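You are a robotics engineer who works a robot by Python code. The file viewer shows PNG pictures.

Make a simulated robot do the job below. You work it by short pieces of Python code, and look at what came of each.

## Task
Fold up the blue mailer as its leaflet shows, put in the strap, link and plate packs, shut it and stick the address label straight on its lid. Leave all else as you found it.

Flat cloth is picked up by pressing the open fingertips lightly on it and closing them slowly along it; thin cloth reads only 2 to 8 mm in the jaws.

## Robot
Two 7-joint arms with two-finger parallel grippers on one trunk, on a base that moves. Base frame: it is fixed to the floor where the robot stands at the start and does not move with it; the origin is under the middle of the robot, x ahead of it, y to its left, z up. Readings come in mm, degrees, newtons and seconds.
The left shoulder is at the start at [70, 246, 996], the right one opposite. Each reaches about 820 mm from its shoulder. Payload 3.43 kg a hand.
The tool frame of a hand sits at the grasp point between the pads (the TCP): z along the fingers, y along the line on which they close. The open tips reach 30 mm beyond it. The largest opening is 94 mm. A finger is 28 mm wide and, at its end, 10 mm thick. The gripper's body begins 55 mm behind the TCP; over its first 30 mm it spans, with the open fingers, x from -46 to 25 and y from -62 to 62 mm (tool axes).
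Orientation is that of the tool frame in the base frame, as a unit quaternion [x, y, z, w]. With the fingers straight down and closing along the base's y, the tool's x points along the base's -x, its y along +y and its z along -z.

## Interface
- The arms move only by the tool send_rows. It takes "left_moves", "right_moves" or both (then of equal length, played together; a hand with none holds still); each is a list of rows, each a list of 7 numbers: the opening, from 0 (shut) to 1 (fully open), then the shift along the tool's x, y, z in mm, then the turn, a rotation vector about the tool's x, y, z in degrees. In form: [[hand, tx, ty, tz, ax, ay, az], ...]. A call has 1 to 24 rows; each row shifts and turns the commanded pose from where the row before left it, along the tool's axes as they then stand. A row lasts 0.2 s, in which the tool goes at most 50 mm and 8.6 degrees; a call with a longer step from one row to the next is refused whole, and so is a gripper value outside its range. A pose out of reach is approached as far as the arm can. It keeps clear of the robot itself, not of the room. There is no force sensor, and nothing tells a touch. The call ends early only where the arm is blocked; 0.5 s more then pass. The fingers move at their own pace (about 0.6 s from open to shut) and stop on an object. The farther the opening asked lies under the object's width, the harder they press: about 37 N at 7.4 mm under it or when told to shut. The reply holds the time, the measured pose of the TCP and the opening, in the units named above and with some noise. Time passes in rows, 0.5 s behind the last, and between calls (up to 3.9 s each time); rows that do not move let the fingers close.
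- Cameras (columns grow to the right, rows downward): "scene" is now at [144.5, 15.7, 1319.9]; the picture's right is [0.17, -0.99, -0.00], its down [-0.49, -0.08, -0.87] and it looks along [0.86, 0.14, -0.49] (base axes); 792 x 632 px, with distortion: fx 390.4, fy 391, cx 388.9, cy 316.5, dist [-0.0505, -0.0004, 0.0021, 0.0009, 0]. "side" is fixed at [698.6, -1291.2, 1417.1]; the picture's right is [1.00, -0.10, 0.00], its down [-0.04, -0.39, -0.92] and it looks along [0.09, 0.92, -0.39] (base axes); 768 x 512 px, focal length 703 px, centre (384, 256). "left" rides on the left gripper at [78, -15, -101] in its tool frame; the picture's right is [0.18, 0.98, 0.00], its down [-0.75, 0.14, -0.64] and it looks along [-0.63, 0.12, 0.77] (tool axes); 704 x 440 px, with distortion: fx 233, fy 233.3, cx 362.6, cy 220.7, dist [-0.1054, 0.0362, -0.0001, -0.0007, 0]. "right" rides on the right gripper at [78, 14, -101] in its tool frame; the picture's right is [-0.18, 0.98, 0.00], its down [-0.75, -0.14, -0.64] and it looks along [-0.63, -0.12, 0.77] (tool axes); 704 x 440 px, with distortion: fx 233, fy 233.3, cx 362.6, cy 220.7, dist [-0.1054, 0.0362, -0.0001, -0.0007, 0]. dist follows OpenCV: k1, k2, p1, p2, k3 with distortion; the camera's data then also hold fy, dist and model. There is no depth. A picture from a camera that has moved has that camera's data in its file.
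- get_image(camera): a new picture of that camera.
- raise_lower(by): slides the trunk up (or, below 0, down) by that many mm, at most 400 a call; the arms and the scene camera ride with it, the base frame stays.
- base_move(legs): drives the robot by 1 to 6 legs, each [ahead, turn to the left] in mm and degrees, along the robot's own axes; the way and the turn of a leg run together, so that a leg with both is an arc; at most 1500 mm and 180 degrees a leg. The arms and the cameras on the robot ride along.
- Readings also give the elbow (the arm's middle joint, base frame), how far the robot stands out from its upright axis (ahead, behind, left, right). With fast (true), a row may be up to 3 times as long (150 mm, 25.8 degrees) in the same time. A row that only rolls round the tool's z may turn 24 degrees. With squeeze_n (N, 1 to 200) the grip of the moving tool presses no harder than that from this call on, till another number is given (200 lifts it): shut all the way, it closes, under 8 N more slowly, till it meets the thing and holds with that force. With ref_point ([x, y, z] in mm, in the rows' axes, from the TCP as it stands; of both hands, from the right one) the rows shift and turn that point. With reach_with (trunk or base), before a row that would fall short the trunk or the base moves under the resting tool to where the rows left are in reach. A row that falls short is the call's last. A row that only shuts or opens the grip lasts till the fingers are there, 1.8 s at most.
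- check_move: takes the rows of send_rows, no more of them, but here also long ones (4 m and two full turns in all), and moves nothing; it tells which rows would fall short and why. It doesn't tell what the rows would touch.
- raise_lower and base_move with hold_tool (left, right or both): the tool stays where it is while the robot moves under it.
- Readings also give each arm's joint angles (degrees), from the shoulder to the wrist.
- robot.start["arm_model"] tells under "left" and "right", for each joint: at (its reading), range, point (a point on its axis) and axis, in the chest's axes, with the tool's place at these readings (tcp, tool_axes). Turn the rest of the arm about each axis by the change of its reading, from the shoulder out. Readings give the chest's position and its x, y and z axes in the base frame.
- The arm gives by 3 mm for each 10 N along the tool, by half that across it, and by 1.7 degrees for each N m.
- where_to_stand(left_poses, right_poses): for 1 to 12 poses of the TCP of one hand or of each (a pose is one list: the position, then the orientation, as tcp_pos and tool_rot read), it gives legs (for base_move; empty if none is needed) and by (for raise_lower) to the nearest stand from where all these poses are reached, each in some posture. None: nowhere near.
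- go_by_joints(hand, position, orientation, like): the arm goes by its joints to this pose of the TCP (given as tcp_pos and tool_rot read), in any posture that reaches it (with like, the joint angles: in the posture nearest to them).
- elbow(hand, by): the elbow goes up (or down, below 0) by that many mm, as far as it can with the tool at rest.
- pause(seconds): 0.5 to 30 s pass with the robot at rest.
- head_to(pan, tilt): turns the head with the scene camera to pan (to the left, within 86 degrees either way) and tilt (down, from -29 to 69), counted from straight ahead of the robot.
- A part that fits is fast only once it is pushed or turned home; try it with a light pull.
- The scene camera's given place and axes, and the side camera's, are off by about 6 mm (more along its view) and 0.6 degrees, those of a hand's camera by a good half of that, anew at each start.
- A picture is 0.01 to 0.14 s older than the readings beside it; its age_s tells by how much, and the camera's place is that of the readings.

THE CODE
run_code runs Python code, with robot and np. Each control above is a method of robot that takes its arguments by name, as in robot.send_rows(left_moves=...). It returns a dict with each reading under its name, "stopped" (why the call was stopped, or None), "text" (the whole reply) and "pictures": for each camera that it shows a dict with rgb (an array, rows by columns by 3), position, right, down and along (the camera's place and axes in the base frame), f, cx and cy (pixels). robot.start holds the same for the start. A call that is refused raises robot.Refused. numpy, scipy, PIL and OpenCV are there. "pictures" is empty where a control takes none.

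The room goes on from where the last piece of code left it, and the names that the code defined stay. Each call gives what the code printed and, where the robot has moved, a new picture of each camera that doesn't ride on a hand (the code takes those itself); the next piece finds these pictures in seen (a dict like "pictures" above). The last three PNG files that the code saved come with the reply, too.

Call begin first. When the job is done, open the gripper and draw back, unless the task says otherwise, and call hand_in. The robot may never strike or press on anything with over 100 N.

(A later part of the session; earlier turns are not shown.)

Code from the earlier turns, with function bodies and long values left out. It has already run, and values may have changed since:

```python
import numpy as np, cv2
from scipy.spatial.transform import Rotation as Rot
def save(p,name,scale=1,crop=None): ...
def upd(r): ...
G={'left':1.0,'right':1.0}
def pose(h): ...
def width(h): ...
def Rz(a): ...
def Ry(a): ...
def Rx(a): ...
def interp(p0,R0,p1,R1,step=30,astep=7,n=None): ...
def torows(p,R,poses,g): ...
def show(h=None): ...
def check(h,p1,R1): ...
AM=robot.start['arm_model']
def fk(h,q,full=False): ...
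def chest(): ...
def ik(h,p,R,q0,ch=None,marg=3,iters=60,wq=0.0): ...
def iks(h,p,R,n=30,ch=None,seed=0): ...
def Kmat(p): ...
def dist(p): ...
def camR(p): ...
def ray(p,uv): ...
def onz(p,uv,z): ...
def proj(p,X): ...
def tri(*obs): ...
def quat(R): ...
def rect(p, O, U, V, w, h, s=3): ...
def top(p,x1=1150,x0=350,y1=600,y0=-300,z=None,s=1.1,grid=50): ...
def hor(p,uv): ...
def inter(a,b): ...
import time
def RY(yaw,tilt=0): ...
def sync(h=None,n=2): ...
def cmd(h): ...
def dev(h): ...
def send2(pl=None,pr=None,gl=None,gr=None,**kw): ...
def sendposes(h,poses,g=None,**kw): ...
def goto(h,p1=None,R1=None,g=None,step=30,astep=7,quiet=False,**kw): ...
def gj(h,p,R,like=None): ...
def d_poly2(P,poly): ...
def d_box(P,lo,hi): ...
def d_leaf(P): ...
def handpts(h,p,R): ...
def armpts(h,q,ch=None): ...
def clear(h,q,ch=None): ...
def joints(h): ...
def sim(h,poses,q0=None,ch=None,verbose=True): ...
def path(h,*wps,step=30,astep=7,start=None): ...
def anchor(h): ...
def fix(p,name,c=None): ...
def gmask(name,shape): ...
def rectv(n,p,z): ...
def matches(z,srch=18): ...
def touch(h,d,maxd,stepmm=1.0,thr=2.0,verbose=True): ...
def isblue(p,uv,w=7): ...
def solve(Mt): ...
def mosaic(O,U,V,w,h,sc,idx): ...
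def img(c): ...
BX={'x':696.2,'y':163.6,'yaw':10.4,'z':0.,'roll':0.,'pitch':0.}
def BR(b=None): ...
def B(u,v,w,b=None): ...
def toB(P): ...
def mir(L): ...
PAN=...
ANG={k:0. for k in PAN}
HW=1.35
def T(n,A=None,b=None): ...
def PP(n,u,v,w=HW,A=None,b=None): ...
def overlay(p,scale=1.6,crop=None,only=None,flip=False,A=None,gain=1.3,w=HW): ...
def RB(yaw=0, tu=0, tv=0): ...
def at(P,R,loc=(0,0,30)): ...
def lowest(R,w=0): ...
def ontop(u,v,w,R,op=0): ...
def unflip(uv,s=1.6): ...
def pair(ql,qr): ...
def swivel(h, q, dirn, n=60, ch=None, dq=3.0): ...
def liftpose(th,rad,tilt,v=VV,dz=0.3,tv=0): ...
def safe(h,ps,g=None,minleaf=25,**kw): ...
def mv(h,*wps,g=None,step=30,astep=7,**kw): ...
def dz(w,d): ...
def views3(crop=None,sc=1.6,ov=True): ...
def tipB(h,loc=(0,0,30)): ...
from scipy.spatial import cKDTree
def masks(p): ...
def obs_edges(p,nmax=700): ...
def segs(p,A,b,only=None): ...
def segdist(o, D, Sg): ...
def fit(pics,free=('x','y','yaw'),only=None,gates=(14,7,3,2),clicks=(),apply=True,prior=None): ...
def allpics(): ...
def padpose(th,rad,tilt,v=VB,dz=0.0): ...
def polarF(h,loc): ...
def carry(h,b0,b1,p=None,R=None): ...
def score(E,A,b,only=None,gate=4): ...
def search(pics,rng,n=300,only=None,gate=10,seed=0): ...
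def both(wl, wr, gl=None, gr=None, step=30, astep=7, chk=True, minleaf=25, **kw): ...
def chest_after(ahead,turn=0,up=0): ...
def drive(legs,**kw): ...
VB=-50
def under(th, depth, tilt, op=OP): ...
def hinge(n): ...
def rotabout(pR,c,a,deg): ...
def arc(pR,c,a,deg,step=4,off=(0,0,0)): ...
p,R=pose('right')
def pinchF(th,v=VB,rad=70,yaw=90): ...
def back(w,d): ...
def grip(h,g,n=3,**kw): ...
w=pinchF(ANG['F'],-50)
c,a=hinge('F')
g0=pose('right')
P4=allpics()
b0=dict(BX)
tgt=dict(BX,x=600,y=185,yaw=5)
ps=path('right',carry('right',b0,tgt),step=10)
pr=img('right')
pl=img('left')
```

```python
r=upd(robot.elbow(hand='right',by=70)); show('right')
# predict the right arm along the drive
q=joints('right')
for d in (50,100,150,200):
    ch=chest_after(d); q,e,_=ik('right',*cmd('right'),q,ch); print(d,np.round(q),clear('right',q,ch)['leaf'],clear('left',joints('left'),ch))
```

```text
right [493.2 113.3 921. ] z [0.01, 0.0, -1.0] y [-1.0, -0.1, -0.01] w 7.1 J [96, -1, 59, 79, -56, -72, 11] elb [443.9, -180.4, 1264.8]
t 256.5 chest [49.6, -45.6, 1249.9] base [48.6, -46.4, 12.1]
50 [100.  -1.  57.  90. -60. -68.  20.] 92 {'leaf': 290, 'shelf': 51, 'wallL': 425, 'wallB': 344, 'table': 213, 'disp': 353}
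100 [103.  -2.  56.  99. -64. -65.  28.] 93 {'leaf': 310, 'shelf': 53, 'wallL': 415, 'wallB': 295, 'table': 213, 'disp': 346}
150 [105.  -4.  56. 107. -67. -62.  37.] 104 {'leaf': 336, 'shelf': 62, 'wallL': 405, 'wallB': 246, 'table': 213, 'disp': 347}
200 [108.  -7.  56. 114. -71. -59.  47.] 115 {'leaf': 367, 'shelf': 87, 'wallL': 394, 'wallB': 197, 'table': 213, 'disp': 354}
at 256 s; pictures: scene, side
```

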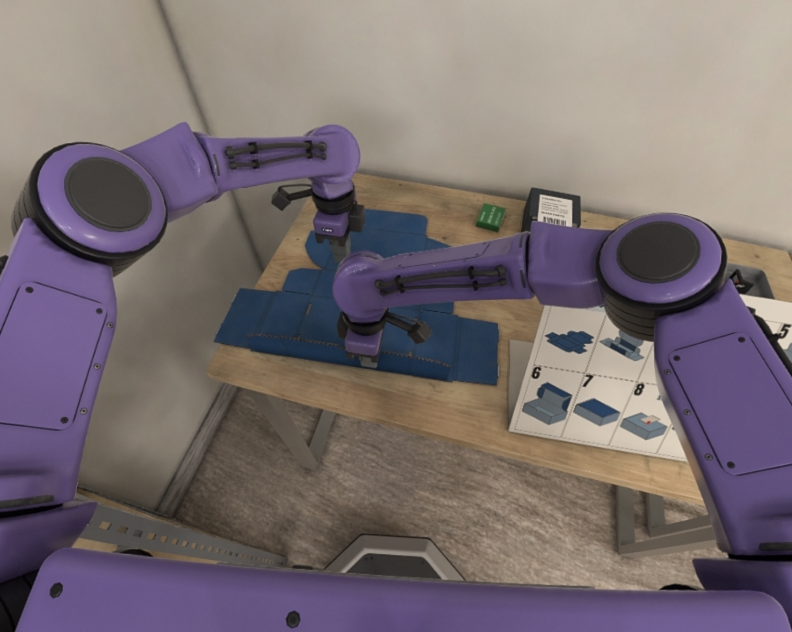

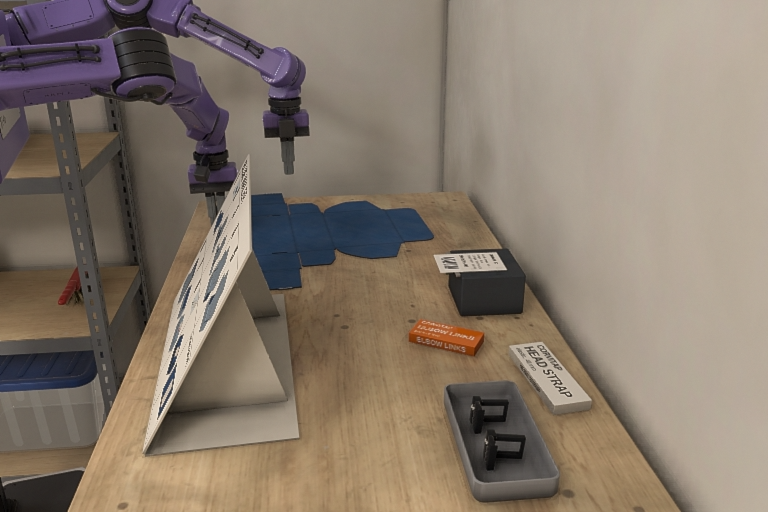

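```python
r=upd(robot.base_move(legs=[[205,0]],hold_tool='right')); print(r['stopped']); print(dev('right')); sync(); anchor('left'); show()
def anchor0(h):
    # make the commanded pose known again without go_by_joints
    pass
P4=allpics(); fit([P4['left'],P4['right'],P4['scene']],free=('x','y','yaw','F'),gates=(14,7,3,2))
c,a=hinge('F'); g0=pose('right'); print(toB(g0[0]))
ps=arc(g0,c,a,33,off=(0,0,-1)); q,e,w=sim('right',ps); print(pair(joints('left'),q))
```

```text
None
(array([0.3, 1. , 2.8]), array([ 0.3, -0.4,  0.1]))
left [ 842.5  251.2 1009.1] z [0.0, -0.0, -1.0] y [1.0, 0.07, -0.0] w 0.2 J [110, 6, 37, 56, -19, -76, -47] elb [539.7, 324.2, 1320.6]
right [493.2 114.4 922.3] z [0.02, 0.0, -1.0] y [-1.0, -0.09, -0.02] w 7.1 J [110, -8, 57, 115, -70, -59, 48] elb [622.2, -109.9, 1326.6]
t 263.6 chest [249.4, -2.6, 1245.6] base [250.7, -1.6, 12.0]
fit {'x': (570.5, 0.1), 'y': (166.7, 0.1), 'yaw': (5.5, 0.0), 'F': (89.2, 0.1)} n [(483, 700), (424, 700), (510, 700)] rms 0.83
[-82.  -44.7  72.3]
sim right err 0.0 q [89, 5, 63, 92, -35, -77, 10] {'leaf': 43, 'table': 76}
115
at 264 s; pictures: scene, side
```

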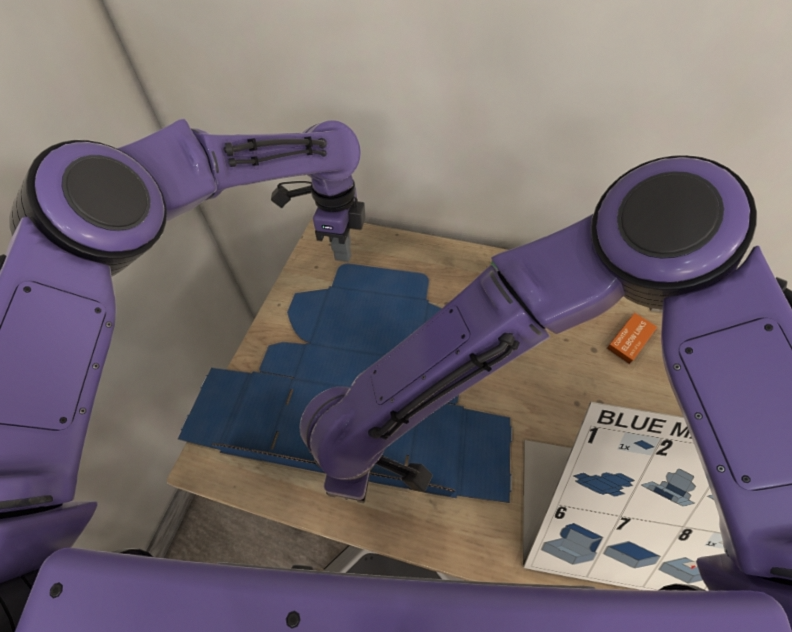

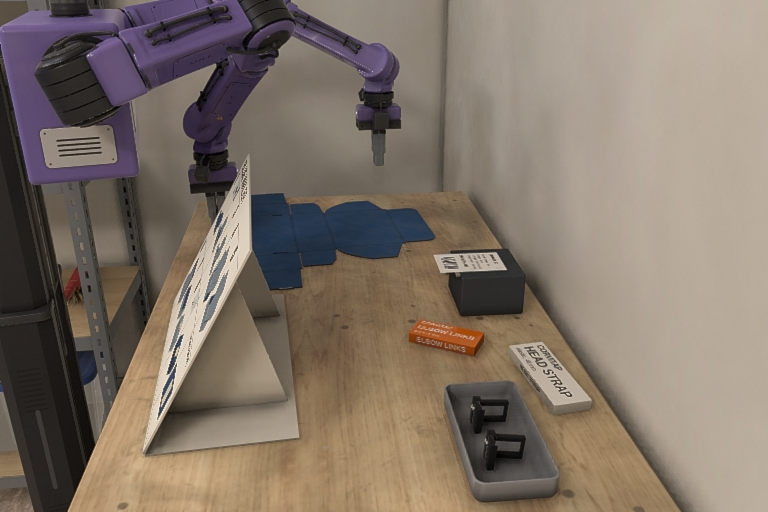

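```python
fit([P4['right']],free=('x','y','yaw','F'),gates=(7,3,2)); print(toB(g0[0]))
c,a=hinge('F'); c=c+BR()[:,0]*(toB(g0[0])[0]+77.5)
ps=arc(g0,c,a,33); safe('right',ps); print(dev('right'),width('right'))
ANG['F']=121; P4=allpics(); fit([P4['right'],P4['scene']],free=('x','y','yaw','F'),gates=(14,7,3,2))
safe('right',ps[::-1][1:]+[g0]); print(dev('right'))
grip('right',[.12,.16,.2,.25,.3],n=5); upd(robot.pause(seconds=1))
ANG['F']=88; P4=allpics(); fit([P4['right'],P4['scene']],free=('x','y','yaw','F'),gates=(14,7,3,2)); fit([P4['left']],free=('x','y','yaw','F'),apply=False)
save(overlay(P4['right'],flip=True),'r')
```

```text
fit {'x': (571.0, 0.1), 'y': (171.0, 0.1), 'yaw': (5.2, 0.1), 'F': (89.1, 0.1)} n [(466, 700)] rms 0.48
[-82.6 -49.3  72.3]
(array([2.4, 0.6, 0.2]), array([-0. ,  0.3,  0.2])) 7.0
fit {'x': (570.4, 0.1), 'y': (176.0, 0.1), 'yaw': (5.7, 0.0), 'F': (120.7, 0.1)} n [(312, 700), (356, 700)] rms 0.73
(array([1.3, 0.7, 0.7]), array([0.4, 0.3, 0. ]))
fit {'x': (567.9, 0.1), 'y': (167.9, 0.2), 'yaw': (5.1, 0.0), 'F': (85.0, 0.2)} n [(476, 684), (490, 700)] rms 0.73
fit {'x': (567.2, 0.1), 'y': (169.1, 0.2), 'yaw': (5.1, 0.0), 'F': (80.8, 0.6)} n [(554, 700)] rms 0.56
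at 270 s; pictures: scene, side, r.png
```

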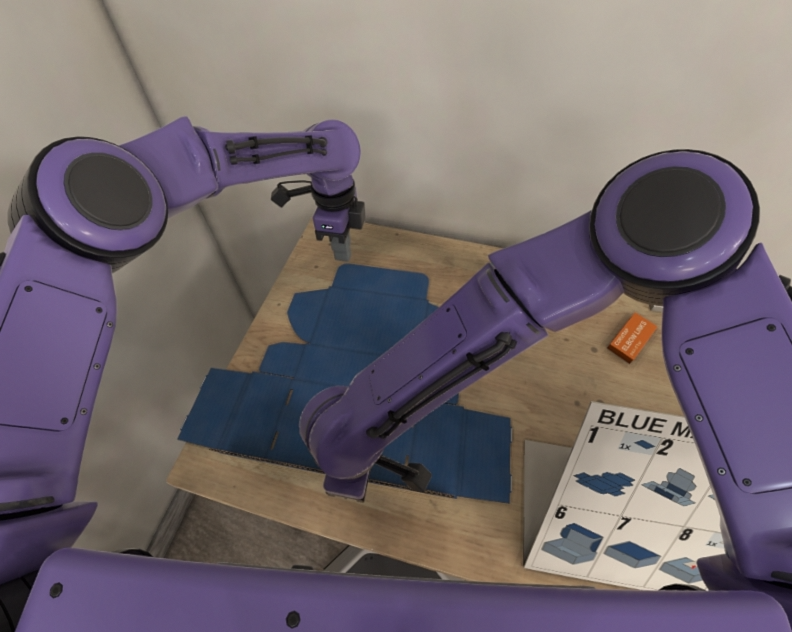

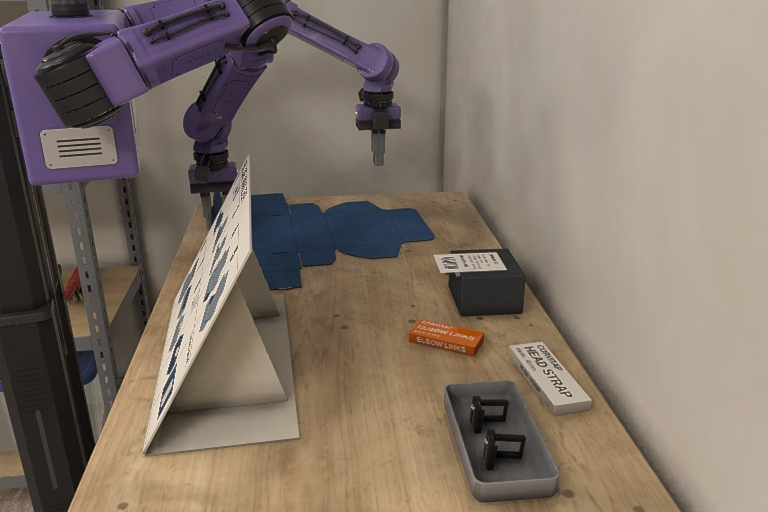

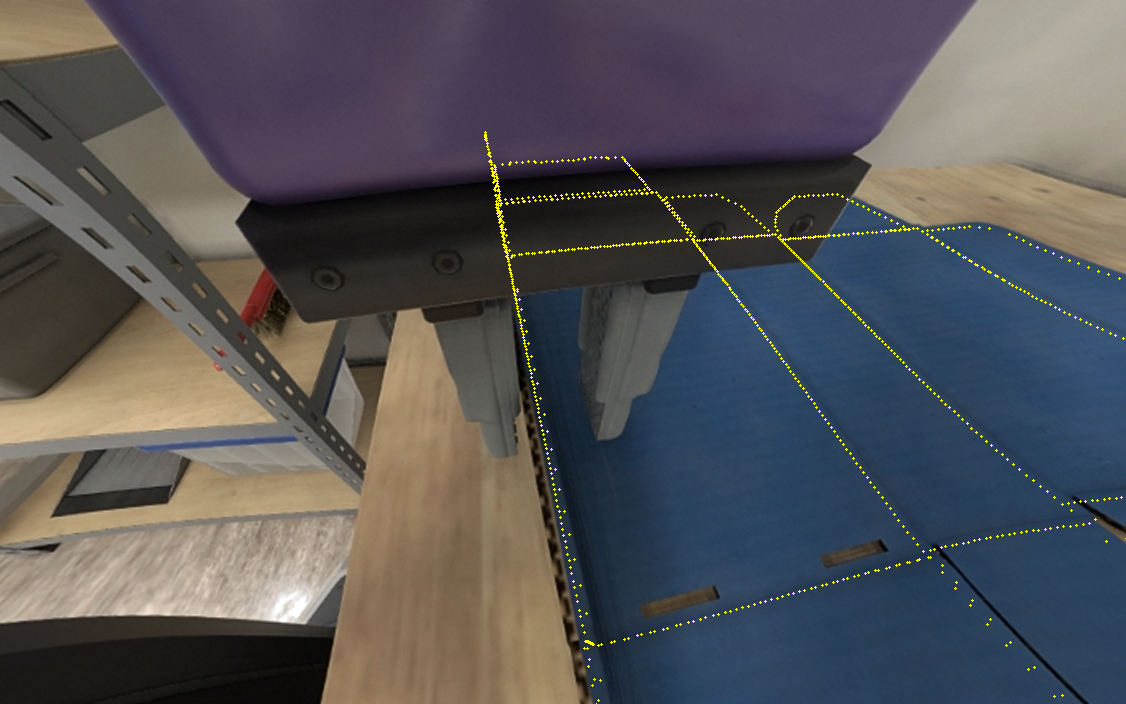

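```python
grip('right',0.7,n=3)
mv('right',(cmd('right')[0]+[0,0,55],None)); sync('right'); anchor('right')
mv('left',([700,380,1000],RB(-90,0,-10)),([540,400,980],RB(-90,0,-15)),g=1); show()
P4=allpics(); fit([P4['right'],P4['scene'],P4['left']],free=('x','y','yaw','F'),gates=(14,7,3,2))
for c_ in ('left','right','scene'): fit([P4[c_]],free=('x','y','yaw','F'),gates=(7,3,2),apply=False)
save(overlay(P4['left'],flip=True),'l'); save(P4['left']['rgb'][::-1,::-1],'r',3,(250,160,600,440))
```

```text
left [539.1 400.7 978.7] z [0.03, -0.26, -0.96] y [1.0, 0.09, 0.0] w 93.8 J [164, 61, -11, 125, -47, -54, -62] elb [276.3, 516.7, 1367.2]
right [494.2 116.1 977.1] z [0.01, 0.0, -1.0] y [-1.0, -0.09, -0.01] w 65.9 J [117, -4, 63, 118, -60, -63, 46] elb [617.7, -125.8, 1361.0]
t 277.6 chest [248.6, -1.9, 1245.8] base [250.7, -1.6, 12.0]
fit {'x': (569.4, 0.1), 'y': (167.5, 0.1), 'yaw': (5.6, 0.0), 'F': (80.6, 0.1)} n [(576, 700), (445, 700), (555, 700)] rms 0.72
fit {'x': (568.7, 0.2), 'y': (167.2, 0.1), 'yaw': (5.4, 0.1), 'F': (79.6, 0.3)} n [(582, 700)] rms 0.74
fit {'x': (570.5, 0.2), 'y': (170.6, 0.2), 'yaw': (5.2, 0.1), 'F': (80.0, 0.1)} n [(612, 700)] rms 0.43
fit {'x': (569.5, 0.2), 'y': (167.7, 0.2), 'yaw': (5.4, 0.0), 'F': (83.3, 0.2)} n [(518, 700)] rms 0.74
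at 278 s; pictures: scene, side, l.png, r.png
```

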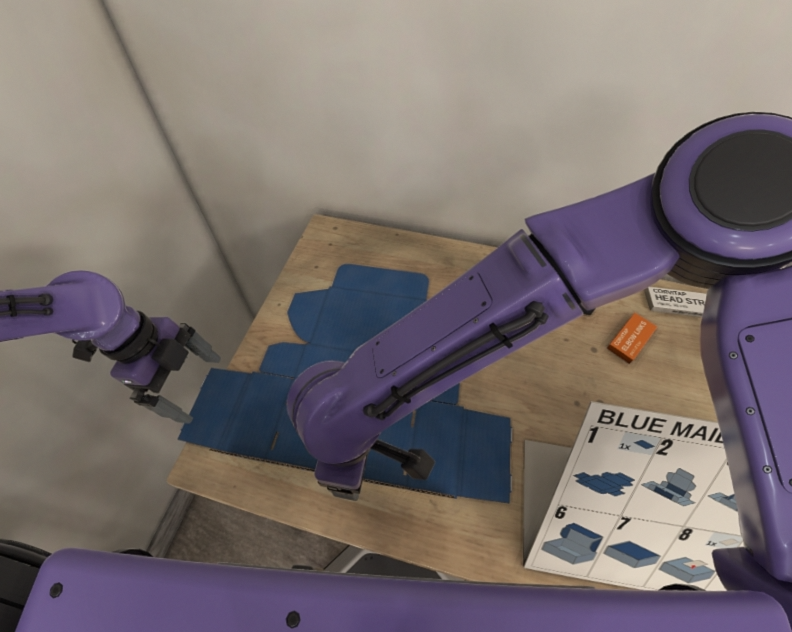

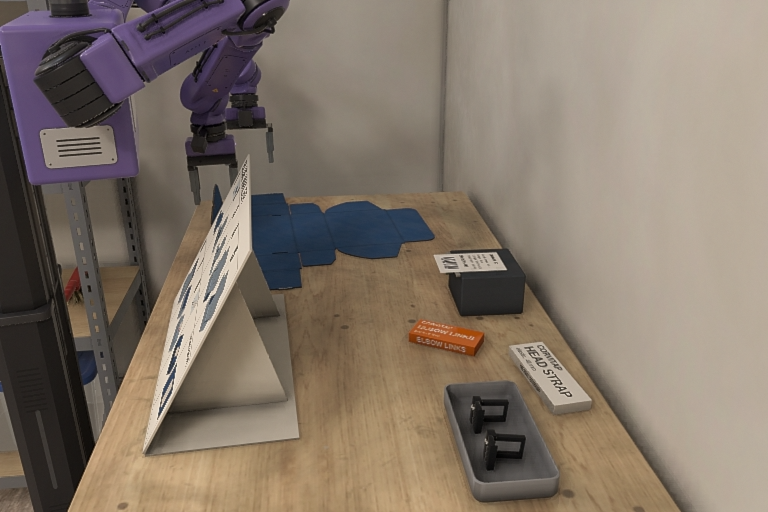

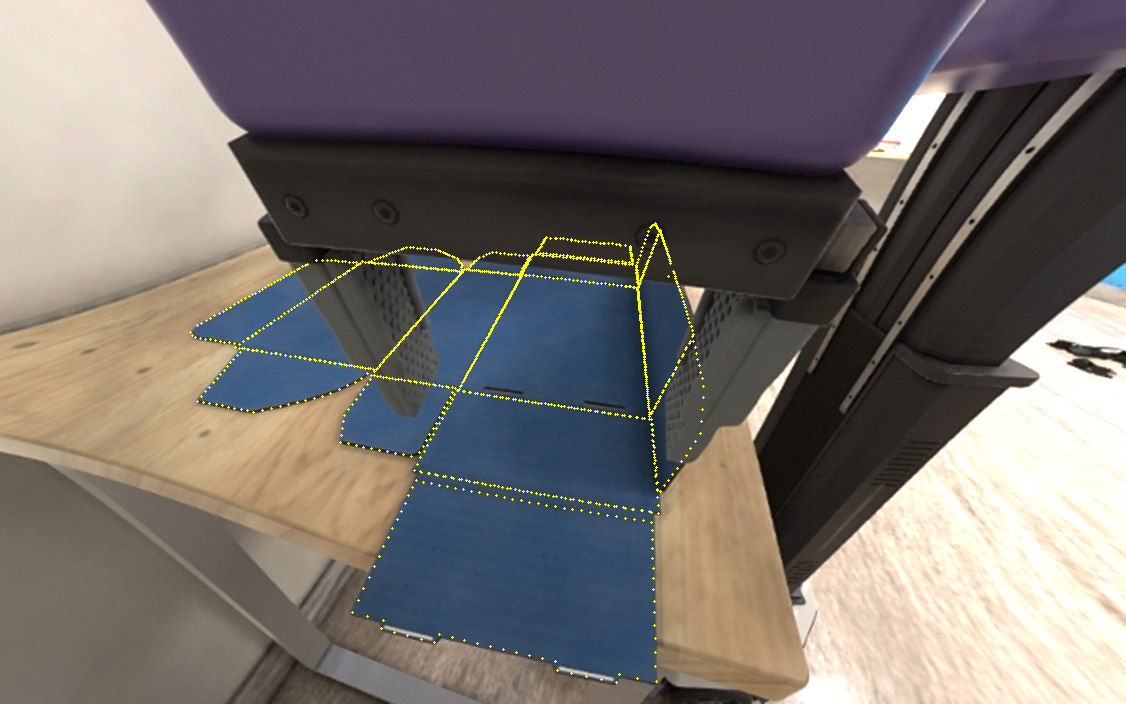

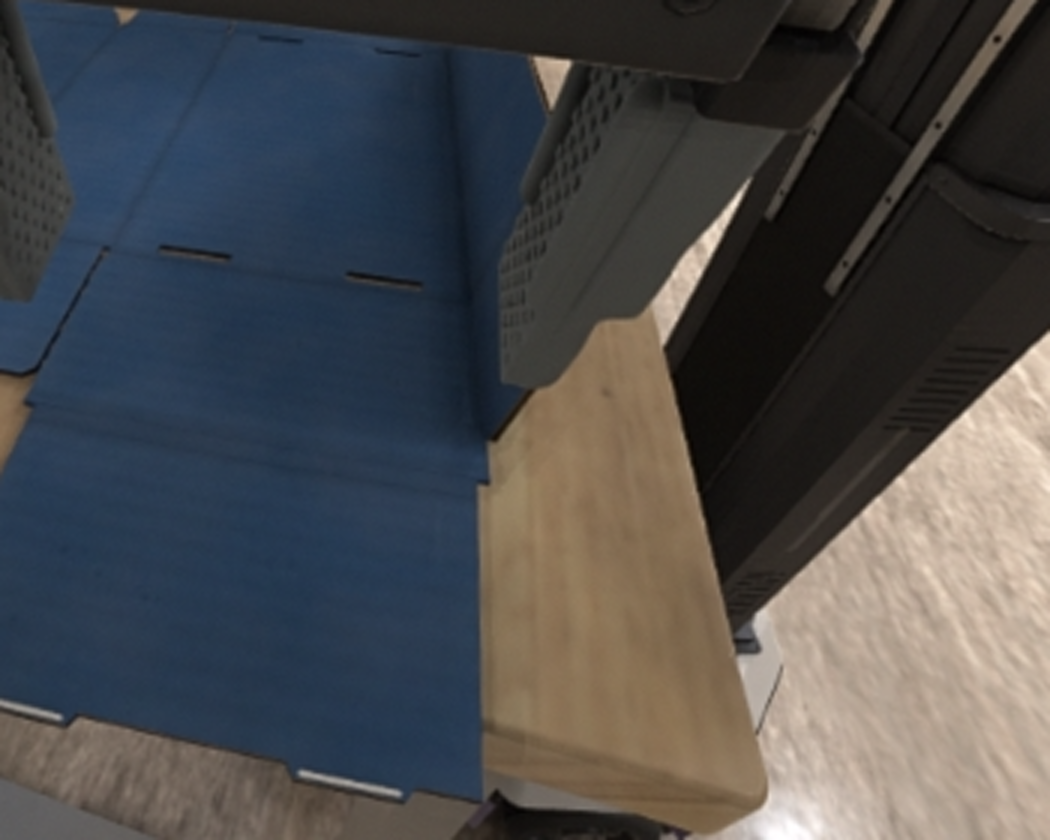

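```python
mv('left',([620,390,1000],RB(-90,0,-10)))
r=upd(robot.elbow(hand='right',by=35))
def fold_pinch(h,n,deg,backdeg,off=(0,0,-1),hold=0):
    c,a=hinge(n); g0=pose(h); ps=arc(g0,c,a,deg,off=off); safe(h,ps)
    print('dev',dev(h),width(h))
    return c,a,g0
ANG['F']=80.3
w=pinchF(ANG['F'],-55)
mv('right',back(w,50),g=0.35); mv('right',w,step=15)
print(grip('right',0,squeeze_n=35),dev('right'))
c,a=hinge('F'); g0=pose('right'); ps=arc(g0,c,a,54.5,off=(0,0,-1)); q,e,ws=sim('right',ps); print(pair(joints('left'),q))
safe('right',ps); print(dev('right'))
ANG['F']=133; P4=allpics(); fit([P4['right'],P4['left']],free=('x','y','yaw','F'),gates=(14,7,3,2),apply=False)
safe('right',arc(ps[-1],c,a,-44.5)); print(dev('right'))
grip('right',[.12,.16,.2,.3,.5],n=5); upd(robot.pause(seconds=2))
ANG['F']=89; P4=allpics(); fit([P4['right'],P4['left']],free=('x','y','yaw','F'),gates=(14,7,3,2))
save(overlay(P4['left'],flip=True),'l')
```

```text
6.8 (array([ 0.8,  0.6, -1.9]), array([ 0.1,  0. , -0. ]))
sim right err 0.0 q [81, 6, 64, 80, -22, -89, 2] {'leaf': 14, 'table': 43}
169
REFUSE right 0.0 [ 81.   6.  64.  80. -22. -89.   2.] {'leaf': 14, 'shelf': 325, 'wallL': 591, 'wallB': 368, 'table': 43, 'disp': 239}
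Traceback (most recent call last):
  File "code59", line 13, in <module>
    safe('right',ps); print(dev('right'))
    ~~~~^^^^^^^^^^^^
  File "code32", line 5, in safe
    print('REFUSE',h,round(e,1),np.round(q),w); raise RuntimeError('unsafe')
                                                ^^^^^^^^^^^^^^^^^^^^^^^^^^^^
RuntimeError: unsafe
at 283 s; pictures: scene, side
```

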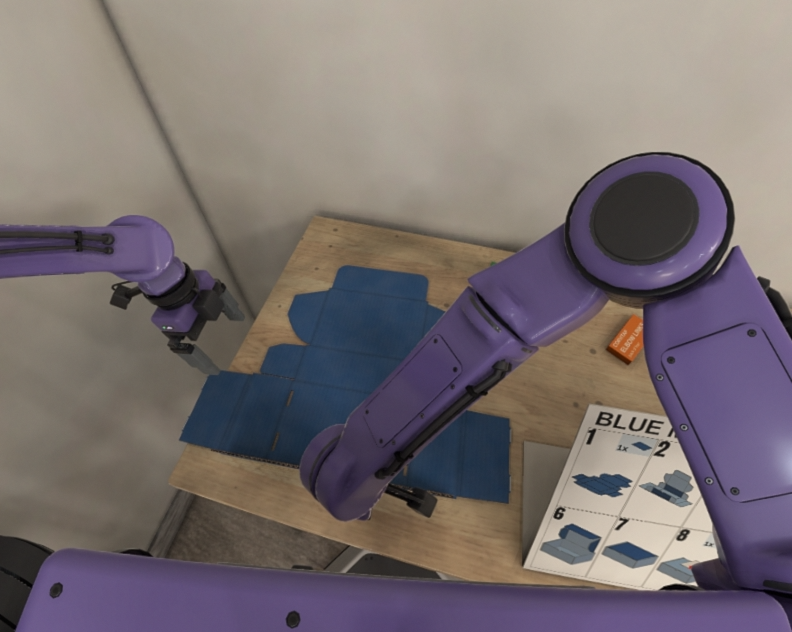

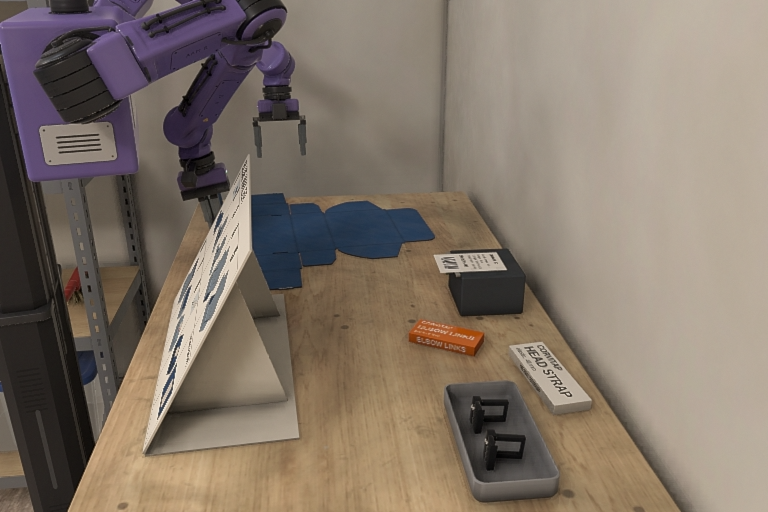

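```python
safe('right',ps[:7]); print(np.round(joints('right')),clear('right',joints('right'))['leaf'])
r=upd(robot.elbow(hand='right',by=50)); print(np.round(joints('right')),clear('right',joints('right'))['leaf'])
safe('right',ps[7:]); print(dev('right'),clear('right',joints('right'))['leaf'])
ANG['F']=133; P4=allpics(); fit([P4['right'],P4['left']],free=('x','y','yaw','F'),gates=(14,7,3,2),apply=False)
safe('right',arc(ps[-1],c,a,-44.5)); print(dev('right'))
grip('right',[.12,.16,.2,.3,.5],n=5); upd(robot.pause(seconds=2))
ANG['F']=89; P4=allpics(); fit([P4['right'],P4['left']],free=('x','y','yaw','F'),gates=(14,7,3,2))
save(overlay(P4['left'],flip=True),'l'); show()
```

```text
[ 97.   4.  59. 105. -53. -65.  22.] 79
[107.  -3.  51. 105. -42. -53.  12.] 110
(array([-0.1,  0. ,  2.2]), array([ 0.2, -0. ,  0.1])) 42
fit {'x': (570.9, 0.1), 'y': (168.1, 0.1), 'yaw': (6.4, 0.0), 'F': (134.2, 0.1)} n [(239, 700), (531, 700)] rms 0.62
(array([-0.9,  0.9,  1.3]), array([ 0.4,  0.2, -0.1]))
fit {'x': (571.1, 0.1), 'y': (168.4, 0.1), 'yaw': (5.9, 0.0), 'F': (93.1, 0.1)} n [(456, 700), (466, 700)] rms 0.71
left [618.7 390.1 998.8] z [0.02, -0.17, -0.98] y [1.0, 0.1, -0.0] w 93.8 J [143, 50, 12, 114, -41, -55, -57] elb [355.7, 493.5, 1391.3]
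right [498.4 105.2 919.7] z [-0.01, -0.0, -1.0] y [-1.0, -0.1, 0.01] w 47.0 J [122, -17, 49, 115, -61, -40, 37] elb [581.6, -76.2, 1379.2]
t 294.4 chest [250.3, -1.1, 1251.5] base [250.7, -1.6, 12.0]
at 294 s; pictures: scene, side, l.png
```

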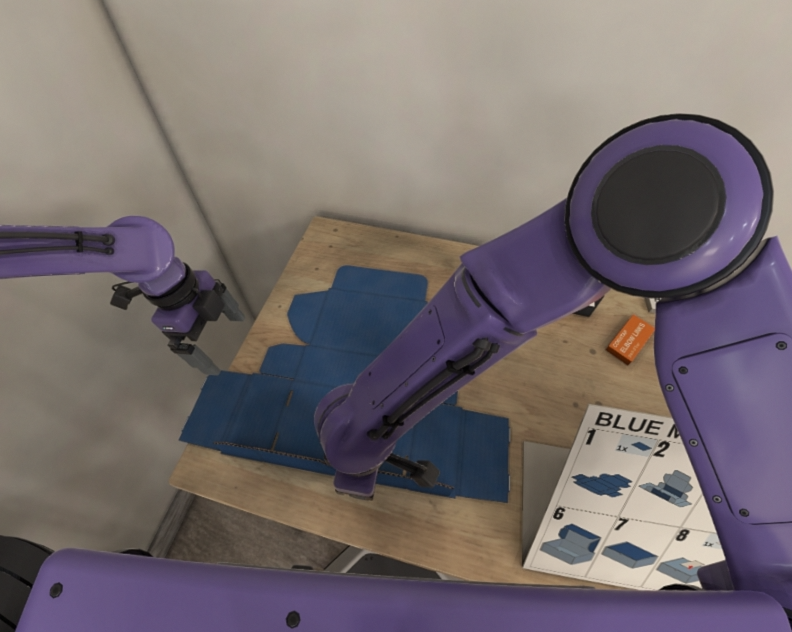

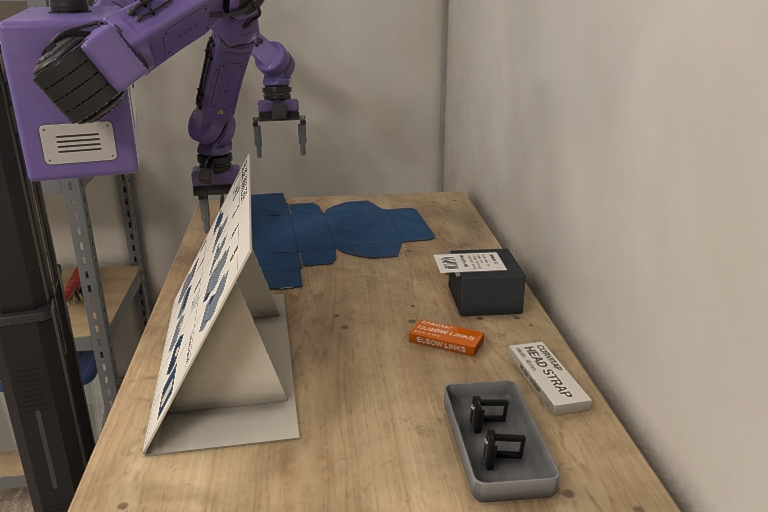

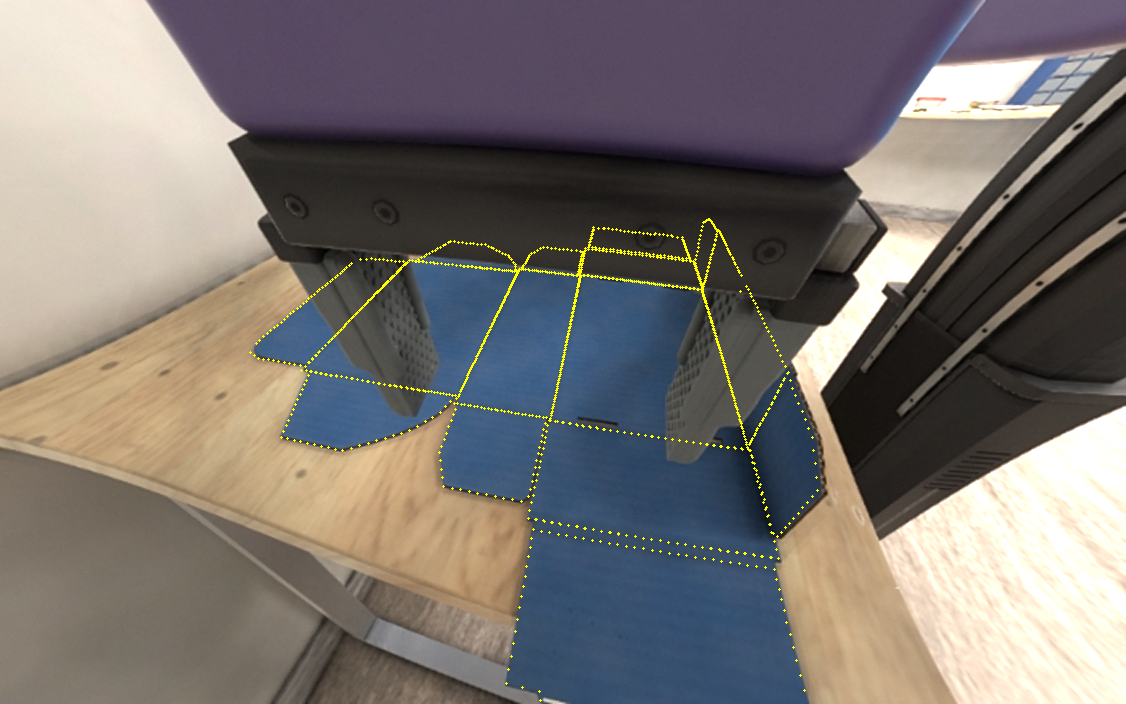

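```python
def pgrasp(n,tip,zd,ys=1,A=None,b=None,woff=0):
    # tip: flat (u,v); zd: flat direction of the fingers; ys: +1 if tool y is the panel's inner normal
    R,t=T(n,A,b); z=R@np.array([*zd,0.]); z/=np.linalg.norm(z); y=R[:,2]*ys; x=np.cross(y,z); Q=np.c_[x,y,z]
    return (R@np.array([*tip,HW+woff])+t-30*z,Q)
def margin(h,q):
    rg=np.array(AM[h]['range']); return np.minimum(q-rg[:,0],rg[:,1]-q).min()
def trypath(h,ps,n=25,ch=None,top=3,q0s=None):
    out=[]
    for q in ([o[1] for o in iks(h,*ps[0],n=n,ch=ch)] if q0s is None else q0s):
        q0=q; mm=99; ok=True; W={}; j6=999
        for p,R in ps:
            q2,e,_=ik(h,p,R,q,ch,marg=1)
            if e>1 or np.abs(q2-q).max()>45: ok=False; break
            q=q2; mm=min(mm,margin(h,q)); j6=min(j6,abs(q[5]))
            for k,v in clear(h,q,ch).items(): W[k]=min(W.get(k,1e9),v)
        if ok: out.append((min(mm,j6,W['shelf']/2,W['leaf']/2,W['wallL']/2),q0,q,{k:v for k,v in W.items() if v<70}))
    out.sort(key=lambda o:-o[0]); return out[:top]
s35,c35=np.sin(np.radians(35)),np.cos(np.radians(35))
for yaw,xc in((30,560),(45,600),(60,640)):
    t=np.radians(yaw); yc=446-126*np.sin(t)-165*np.cos(t); b=dict(BX,x=xc,y=yc,yaw=yaw)
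    ps=[pgrasp('eKL',(126,165),(-s35,-c35),1,dict(ANG,K=k),b) for k in range(0,141,10)]
    for up_ in (0,-100):
        print(yaw,xc,round(yc),up_,ps[0][0])
        for o in trypath('left',ps,ch=chest_after(0,0,up_),top=2): print('   ',round(o[0]),np.round(o[1]),np.round(o[2]),o[3])
```

```text
30 560 240 0 [589.2 475.9 851.4]
30 560 240 -100 [589.2 475.9 851.4]
45 600 240 0 [567.2 475.5 851.4]
45 600 240 -100 [567.2 475.5 851.4]
    -31 [ 46.  68.  94.  59. 132. 126. -85.] [  91.  140.   45.  140.  146.   20. -168.] {'shelf': -62, 'wallL': 65, 'table': 0}
    -31 [ 48.  68.  92.  59. 133. 126. -85.] [  92.  140.   44.  140.  145.   21. -166.] {'shelf': -62, 'wallL': 65, 'table': 0}
60 640 254 0 [547.4 473.2 851.4]
    11 [  64.   50.   24.   48.   98. -131.  159.] [116.  77. -17. 131. 129. -77. -73.] {'shelf': 61, 'table': 0}
    7 [  62.   52.   30.   48.   93. -128.  159.] [156.  86. -53. 131. 121. -66. -80.] {'shelf': 14, 'table': 0}
60 640 254 -100 [547.4 473.2 851.4]
at 294 s; pictures: none, as the robot has not moved
```

```python
pl=P4['left']; p,R=pose('left')
def toolray(pic,h,uv,axis,val):
    p,R=pose(h); o=R.T@(pic['position']-p); d=R.T@ray(pic,uv)[0]; return o+d*(val-o[axis])/d[axis]
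for uv in ((288,242),(793,298)): print(toolray(pl,'left',unflip(uv),2,-55))
for uv in ((230,143),(860,190),(245,132),(850,168),(262,220),(886,230)): print(toolray(pl,'left',unflip(uv),0,22))
mv('right',(cmd('right')[0]+[0,0,70],None),g=0.5); mv('right',([560,60,1050],RB(90)),g=0)
mv('left',([560,330,1050],RB(-90,0,-50)),g=1)
pl=img('left'); save(pl['rgb'][::-1,::-1],'l',1.6); show()
```

```text
[ 22.3  48.9 -55. ]
[ 22.2 -48.8 -55. ]
[ 22.   49.3 -74.4]
[ 22.  -48.6 -74.4]
[ 22.   44.9 -76.3]
[ 22.  -45.7 -77.1]
[ 22.   52.6 -59.6]
[ 22.  -55.4 -69.2]
left [ 560.1  329.9 1049.9] z [0.08, -0.76, -0.65] y [1.0, 0.1, 0.0] w 93.8 J [169, 75, -10, 120, -12, -66, -79] elb [247.9, 537.9, 1317.0]
right [ 559.4   60.3 1048.3] z [0.0, -0.0, -1.0] y [-0.99, -0.1, 0.0] w 0.2 J [131, 11, 58, 125, -46, -62, 24] elb [598.8, -213.8, 1430.4]
t 298.8 chest [250.4, -1.8, 1251.5] base [250.7, -1.6, 12.0]
at 299 s; pictures: scene, side, l.png
```

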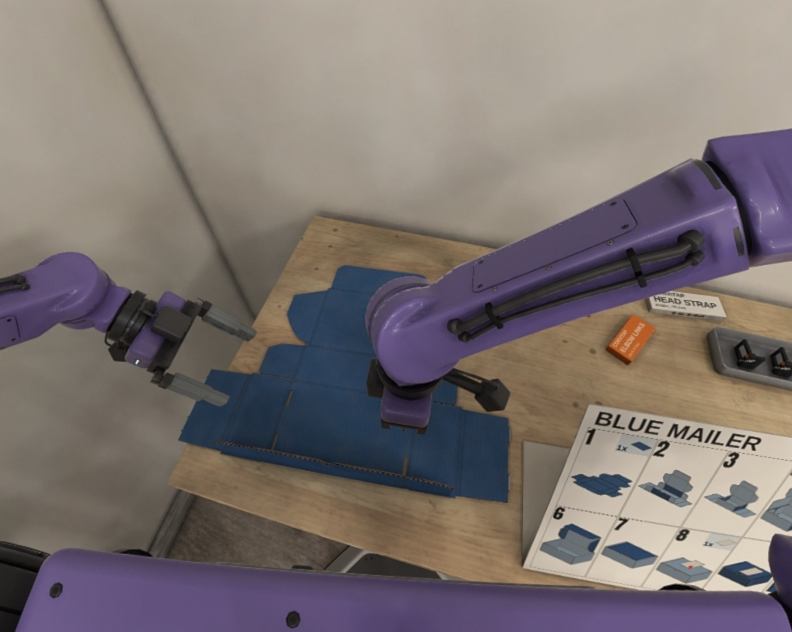

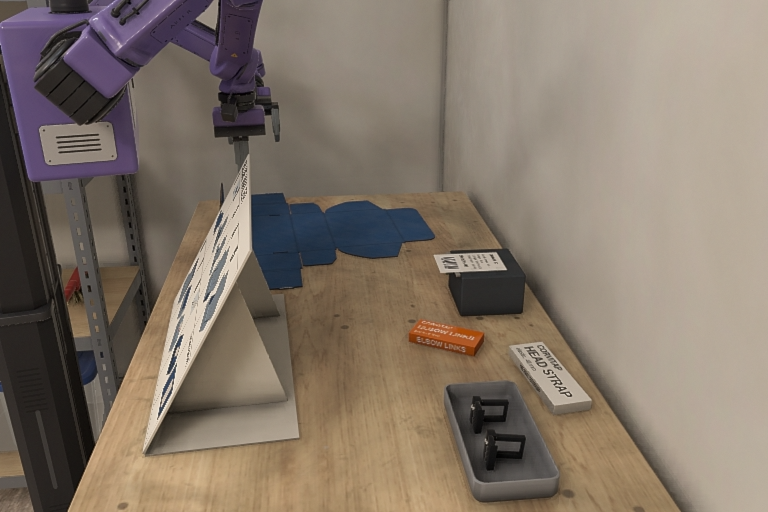

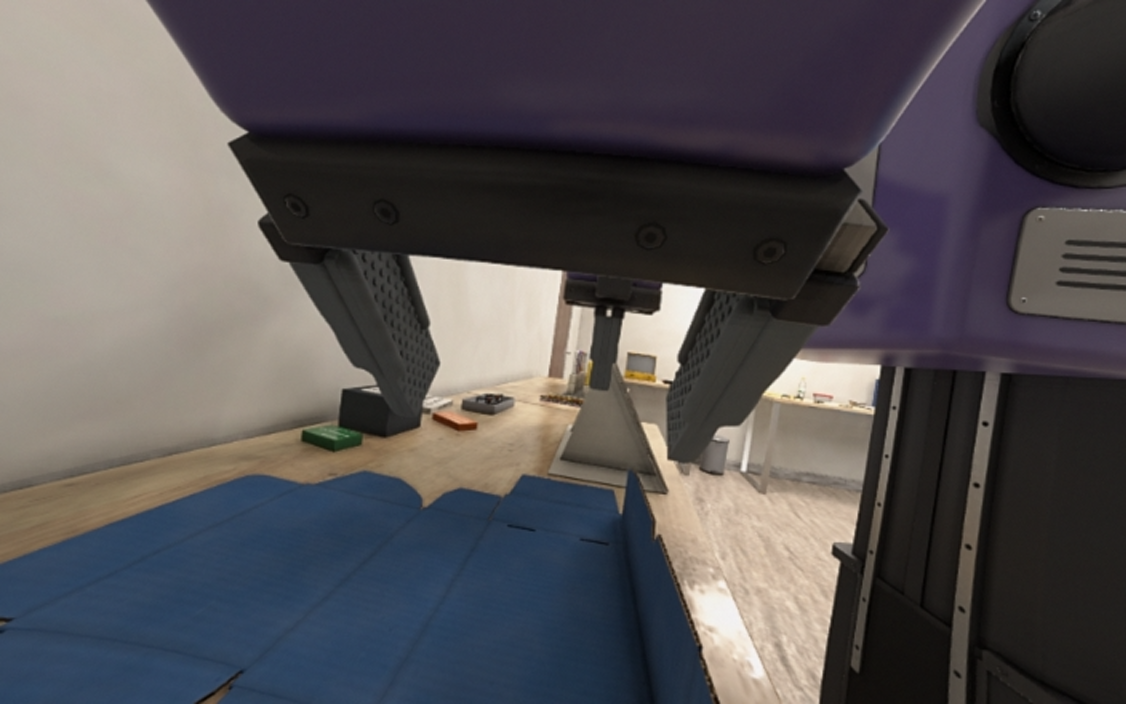

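```python
def boxpts(x0,x1,y0,y1,z0,z1,d=12):
    xs,ys,zs=[np.linspace(a,b,max(2,int(abs(b-a)/d)+1)) for a,b in((x0,x1),(y0,y1),(z0,z1))]
    P=np.array([(x,y,z) for x in xs for y in ys for z in zs if x in(xs[0],xs[-1]) or y in(ys[0],ys[-1]) or z in(zs[0],zs[-1])]); return P
BODY={h:np.vstack([boxpts(-23,23,-49,49,-55,-75),boxpts(-28,28,-46,46,-75,-118),boxpts(-50,-23,-28,28,-65,-115),boxpts(-36,36,-36,36,-118,-150,18),
      boxpts(68,108,s*15-19,s*15+19,-88,-130),boxpts(30,80,s*15-7,s*15+7,-120,-140)]) for h,s in(('left',-1),('right',1))}
def fingers(w):
    out=[]
    for s in(1,-1):
        out+=[boxpts(-14,14,s*w/2,s*(w/2+10),5,30,7),boxpts(-14,14,s*w/2,s*(w/2+15),-55,5,9),boxpts(-15,15,s*w/2,s*(w/2+17),-70,-55)]
    return np.vstack(out)
def handpts(h,p,R):
    s=-1 if h=='left' else 1; w=max(49,G[h]*47+17)
    L=[([x,y,z],0) for x in(-23,23) for y in(-49,0,49) for z in(-55,-75)]+[([x,y,-62],0) for x in(-15,15) for y in(-w,w)]
    L+=[([x,y,-118],0) for x in(-28,28) for y in(-46,46)]+[([-50,y,z],0) for y in(-28,28) for z in(-65,-115)]
    L+=[([88,s*15,-109],27),([0,0,-135],42),([0,0,-190],52)]
    return np.array([p+R@np.array(a,float) for a,_ in L]),np.array([r for _,r in L],float)
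def d_polyg(P,poly):
    poly=np.array(poly,float); d=np.full(len(P),1e9); ins=np.zeros(len(P),bool)
    for a,b in zip(poly,np.roll(poly,-1,0)):
        e=b-a
        if e@e<1e-9: continue
        t=np.clip((P-a)@e/(e@e),0,1); d=np.minimum(d,np.linalg.norm(P-a-t[:,None]*e,axis=1))
        if abs(e[1])>1e-9: ins^=((a[1]>P[:,1])!=(b[1]>P[:,1]))&(P[:,0]<a[0]+(P[:,1]-a[1])*e[0]/e[1])
    return np.where(ins,0,d)
def d_panels(P,A=None,b=None,skip=()):
    out={}
    for n in PAN:
        if n in skip: continue
        R,t=T(n,A,b); L=(P-t)@R; out[n]=float(np.hypot(d_polyg(L[:,:2],PAN[n][3]),np.maximum(0,np.abs(L[:,2]-HW)-HW)).min())
    return out
def hb(h,w,A=None,b=None,op=None,skip=(),lim=15):
    p,R=w; body=d_panels(BODY[h]@R.T+p,A,b); o={k:round(v) for k,v in body.items() if v<lim}
    if op is not None: o.update({'f:'+k:round(v) for k,v in d_panels(fingers(op)@R.T+p,A,b,skip).items() if v<lim*0.6})
    return o
def hh(wl,wr,opl=0,opr=0):
    A=np.vstack([BODY['left'],fingers(opl)])@wl[1].T+wl[0]; Bq=np.vstack([BODY['right'],fingers(opr)])@wr[1].T+wr[0]
    return round(float(cKDTree(A).query(Bq)[0].min()))
G['left']=0
for k in (0,90,120,135,142): print(k,hb('left',pgrasp('eKL',(126,165),(-s35,-c35),1,dict(ANG,K=k)),dict(ANG,K=k),op=3,skip=('eKL',),lim=25))
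t0=time.time()
for turn in (0,20):
  for yaw,xc in((20,530),(40,590),(60,640),(75,660)):
    t=np.radians(yaw); yc=446-126*np.sin(t)-165*np.cos(t); b=dict(BX,x=xc,y=yc,yaw=yaw)
    ps=[pgrasp('eKL',(126,165),(-s35,-c35),1,dict(ANG,K=k),b) for k in range(0,141,10)]
    for up_ in (0,-80):
        ch=chest_after(40 if turn else 0,turn,up_)
        for o in trypath('left',ps,ch=ch,top=1,n=20): print(turn,yaw,xc,round(yc),up_,'   ',round(o[0]),np.round(o[1]),np.round(o[2]),o[3])
print(time.time()-t0); G['left']=1
```

```text
0 {'dL': 22}
90 {'dL': 22}
120 {'dL': 22}
135 {'dL': 22, 'IL': 20}
142 {'dL': 22, 'IL': 9, 'f:SL': 13}
0 40 590 239 -80     -31 [ 49.  59.  92.  46. 120. 140. -95.] [  95.  136.   42.  134.  145.   27. -171.] {'shelf': -62, 'wallL': 62, 'table': 14}
0 60 640 254 0     11 [  64.   50.   25.   48.   98. -131.  159.] [116.  77. -17. 131. 129. -77. -73.] {'shelf': 61, 'table': 14}
0 75 660 282 0     0 [  66.   63.   30.   67.   87. -112.  141.] [162.  95. -61. 135. 139. -81. -88.] {'shelf': -1, 'table': 14}
20 60 640 254 0     3 [  63.   29.   30.   34.   90. -129.  169.] [ 98.  57.  11. 129. 134. -69. -78.] {'shelf': 14, 'table': 14}
20 60 640 254 -80     1 [  88.   31.    9.   62.   96. -124.  159.] [ 120.   19.  -10.  143.  161. -100.  -45.] {'shelf': 45, 'table': 14}
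20 75 660 282 0     1 [  74.   38.   18.   61.   94. -112.  145.] [ 88.  48.  18. 132. 162. -96. -73.] {'shelf': 30, 'table': 14}
16.105059146881104
at 299 s; pictures: none, as the robot has not moved
```

```python
def wallgrasp(n,v,depth=24,ys=None,A=None,b=None):
    # from the wall's top edge
    if n=='F': return pgrasp('F',(-155+depth,v),(1,0),-1 if ys is None else ys,A,b)
P4=allpics(); fit([P4['right'],P4['left'],P4['scene']],free=('x','y','yaw','F'),gates=(14,7,3,2))
mv('left',([600,420,1080],RB(-90,0,-20)))
w=wallgrasp('F',-40); print(w)
mv('right',back(w,60),g=0.35); mv('right',w,step=15); print(grip('right',0,squeeze_n=40),dev('right'))
b0=dict(BX); g0=cmd('right')
bs=[dict(BX,x=b0['x']+(640-b0['x'])*min(1,t*1.6),y=b0['y']+(254-b0['y'])*t,yaw=b0['yaw']+(60-b0['yaw'])*t) for t in np.linspace(0,1,19)[1:]]
ps=[carry('right',b0,b,*g0) for b in bs]; q,e,ws=sim('right',ps); print(pair(joints('left'),q))
```

```text
fit {'x': (569.5, 0.1), 'y': (170.6, 0.2), 'yaw': (5.9, 0.0), 'F': (91.8, 0.1)} n [(580, 700), (676, 700), (418, 700)] rms 0.78
(array([500.2, 123.2, 935.8]), array([[ 0.1, -1. , -0. ],
       [-1. , -0.1, -0. ],
       [ 0. ,  0. , -1. ]]))
2.3 (array([-0.3, -1.2, -0.2]), array([ 0.2, -0.1, -0.1]))
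sim right err 0.2 q [100, -5, 59, 85, -54, -72, -35] {}
173
at 304 s; pictures: scene, side
```

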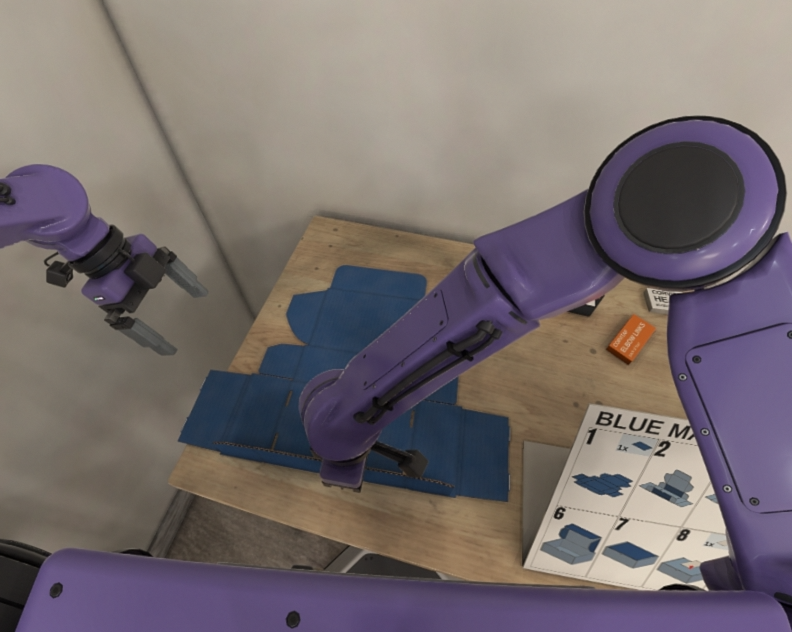

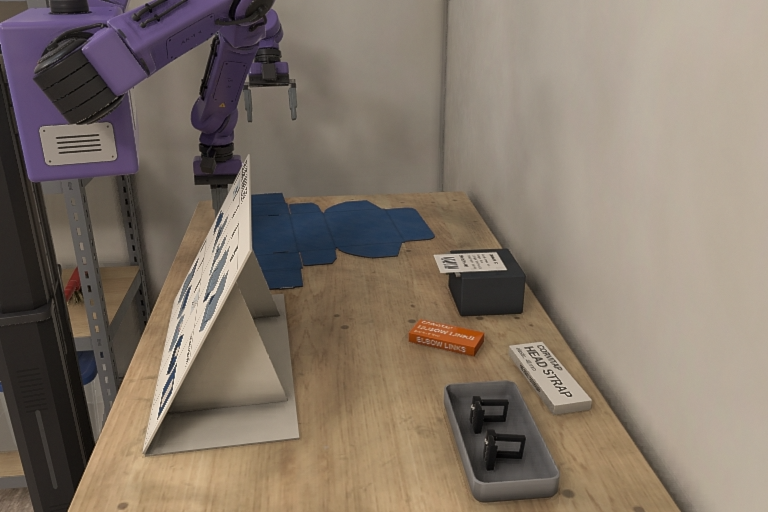

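```python
safe('right',[dz(w_,0.7) for w_ in ps]); BX.update(bs[-1]); print(dev('right'),width('right'))
P4=allpics(); fit([P4['right'],P4['left'],P4['scene']],free=('x','y','yaw','F'),gates=(20,10,5,2)); show()
save(overlay(P4['left'],flip=True),'l')
```

```text
(array([-0.5,  0.6, -0.3]), array([-0.1,  0. , -0.1])) 2.3
fit {'x': (642.4, 0.1), 'y': (255.0, 0.1), 'yaw': (60.1, 0.0), 'F': (92.4, 0.1)} n [(461, 700), (634, 700), (515, 700)] rms 0.58
left [ 598.9  419.2 1079.9] z [0.04, -0.34, -0.94] y [0.99, 0.1, 0.0] w 93.8 J [163, 50, -2, 112, -16, -66, -73] elb [301.0, 491.0, 1421.0]
right [637.2 170.6 936.2] z [-0.02, -0.03, -1.0] y [-0.5, -0.86, 0.03] w 2.3 J [100, -5, 59, 84, -53, -72, -36] elb [635.2, -117.0, 1288.4]
t 308.3 chest [249.5, -1.6, 1251.7] base [250.7, -1.6, 12.0]
at 308 s; pictures: scene, side, l.png
```

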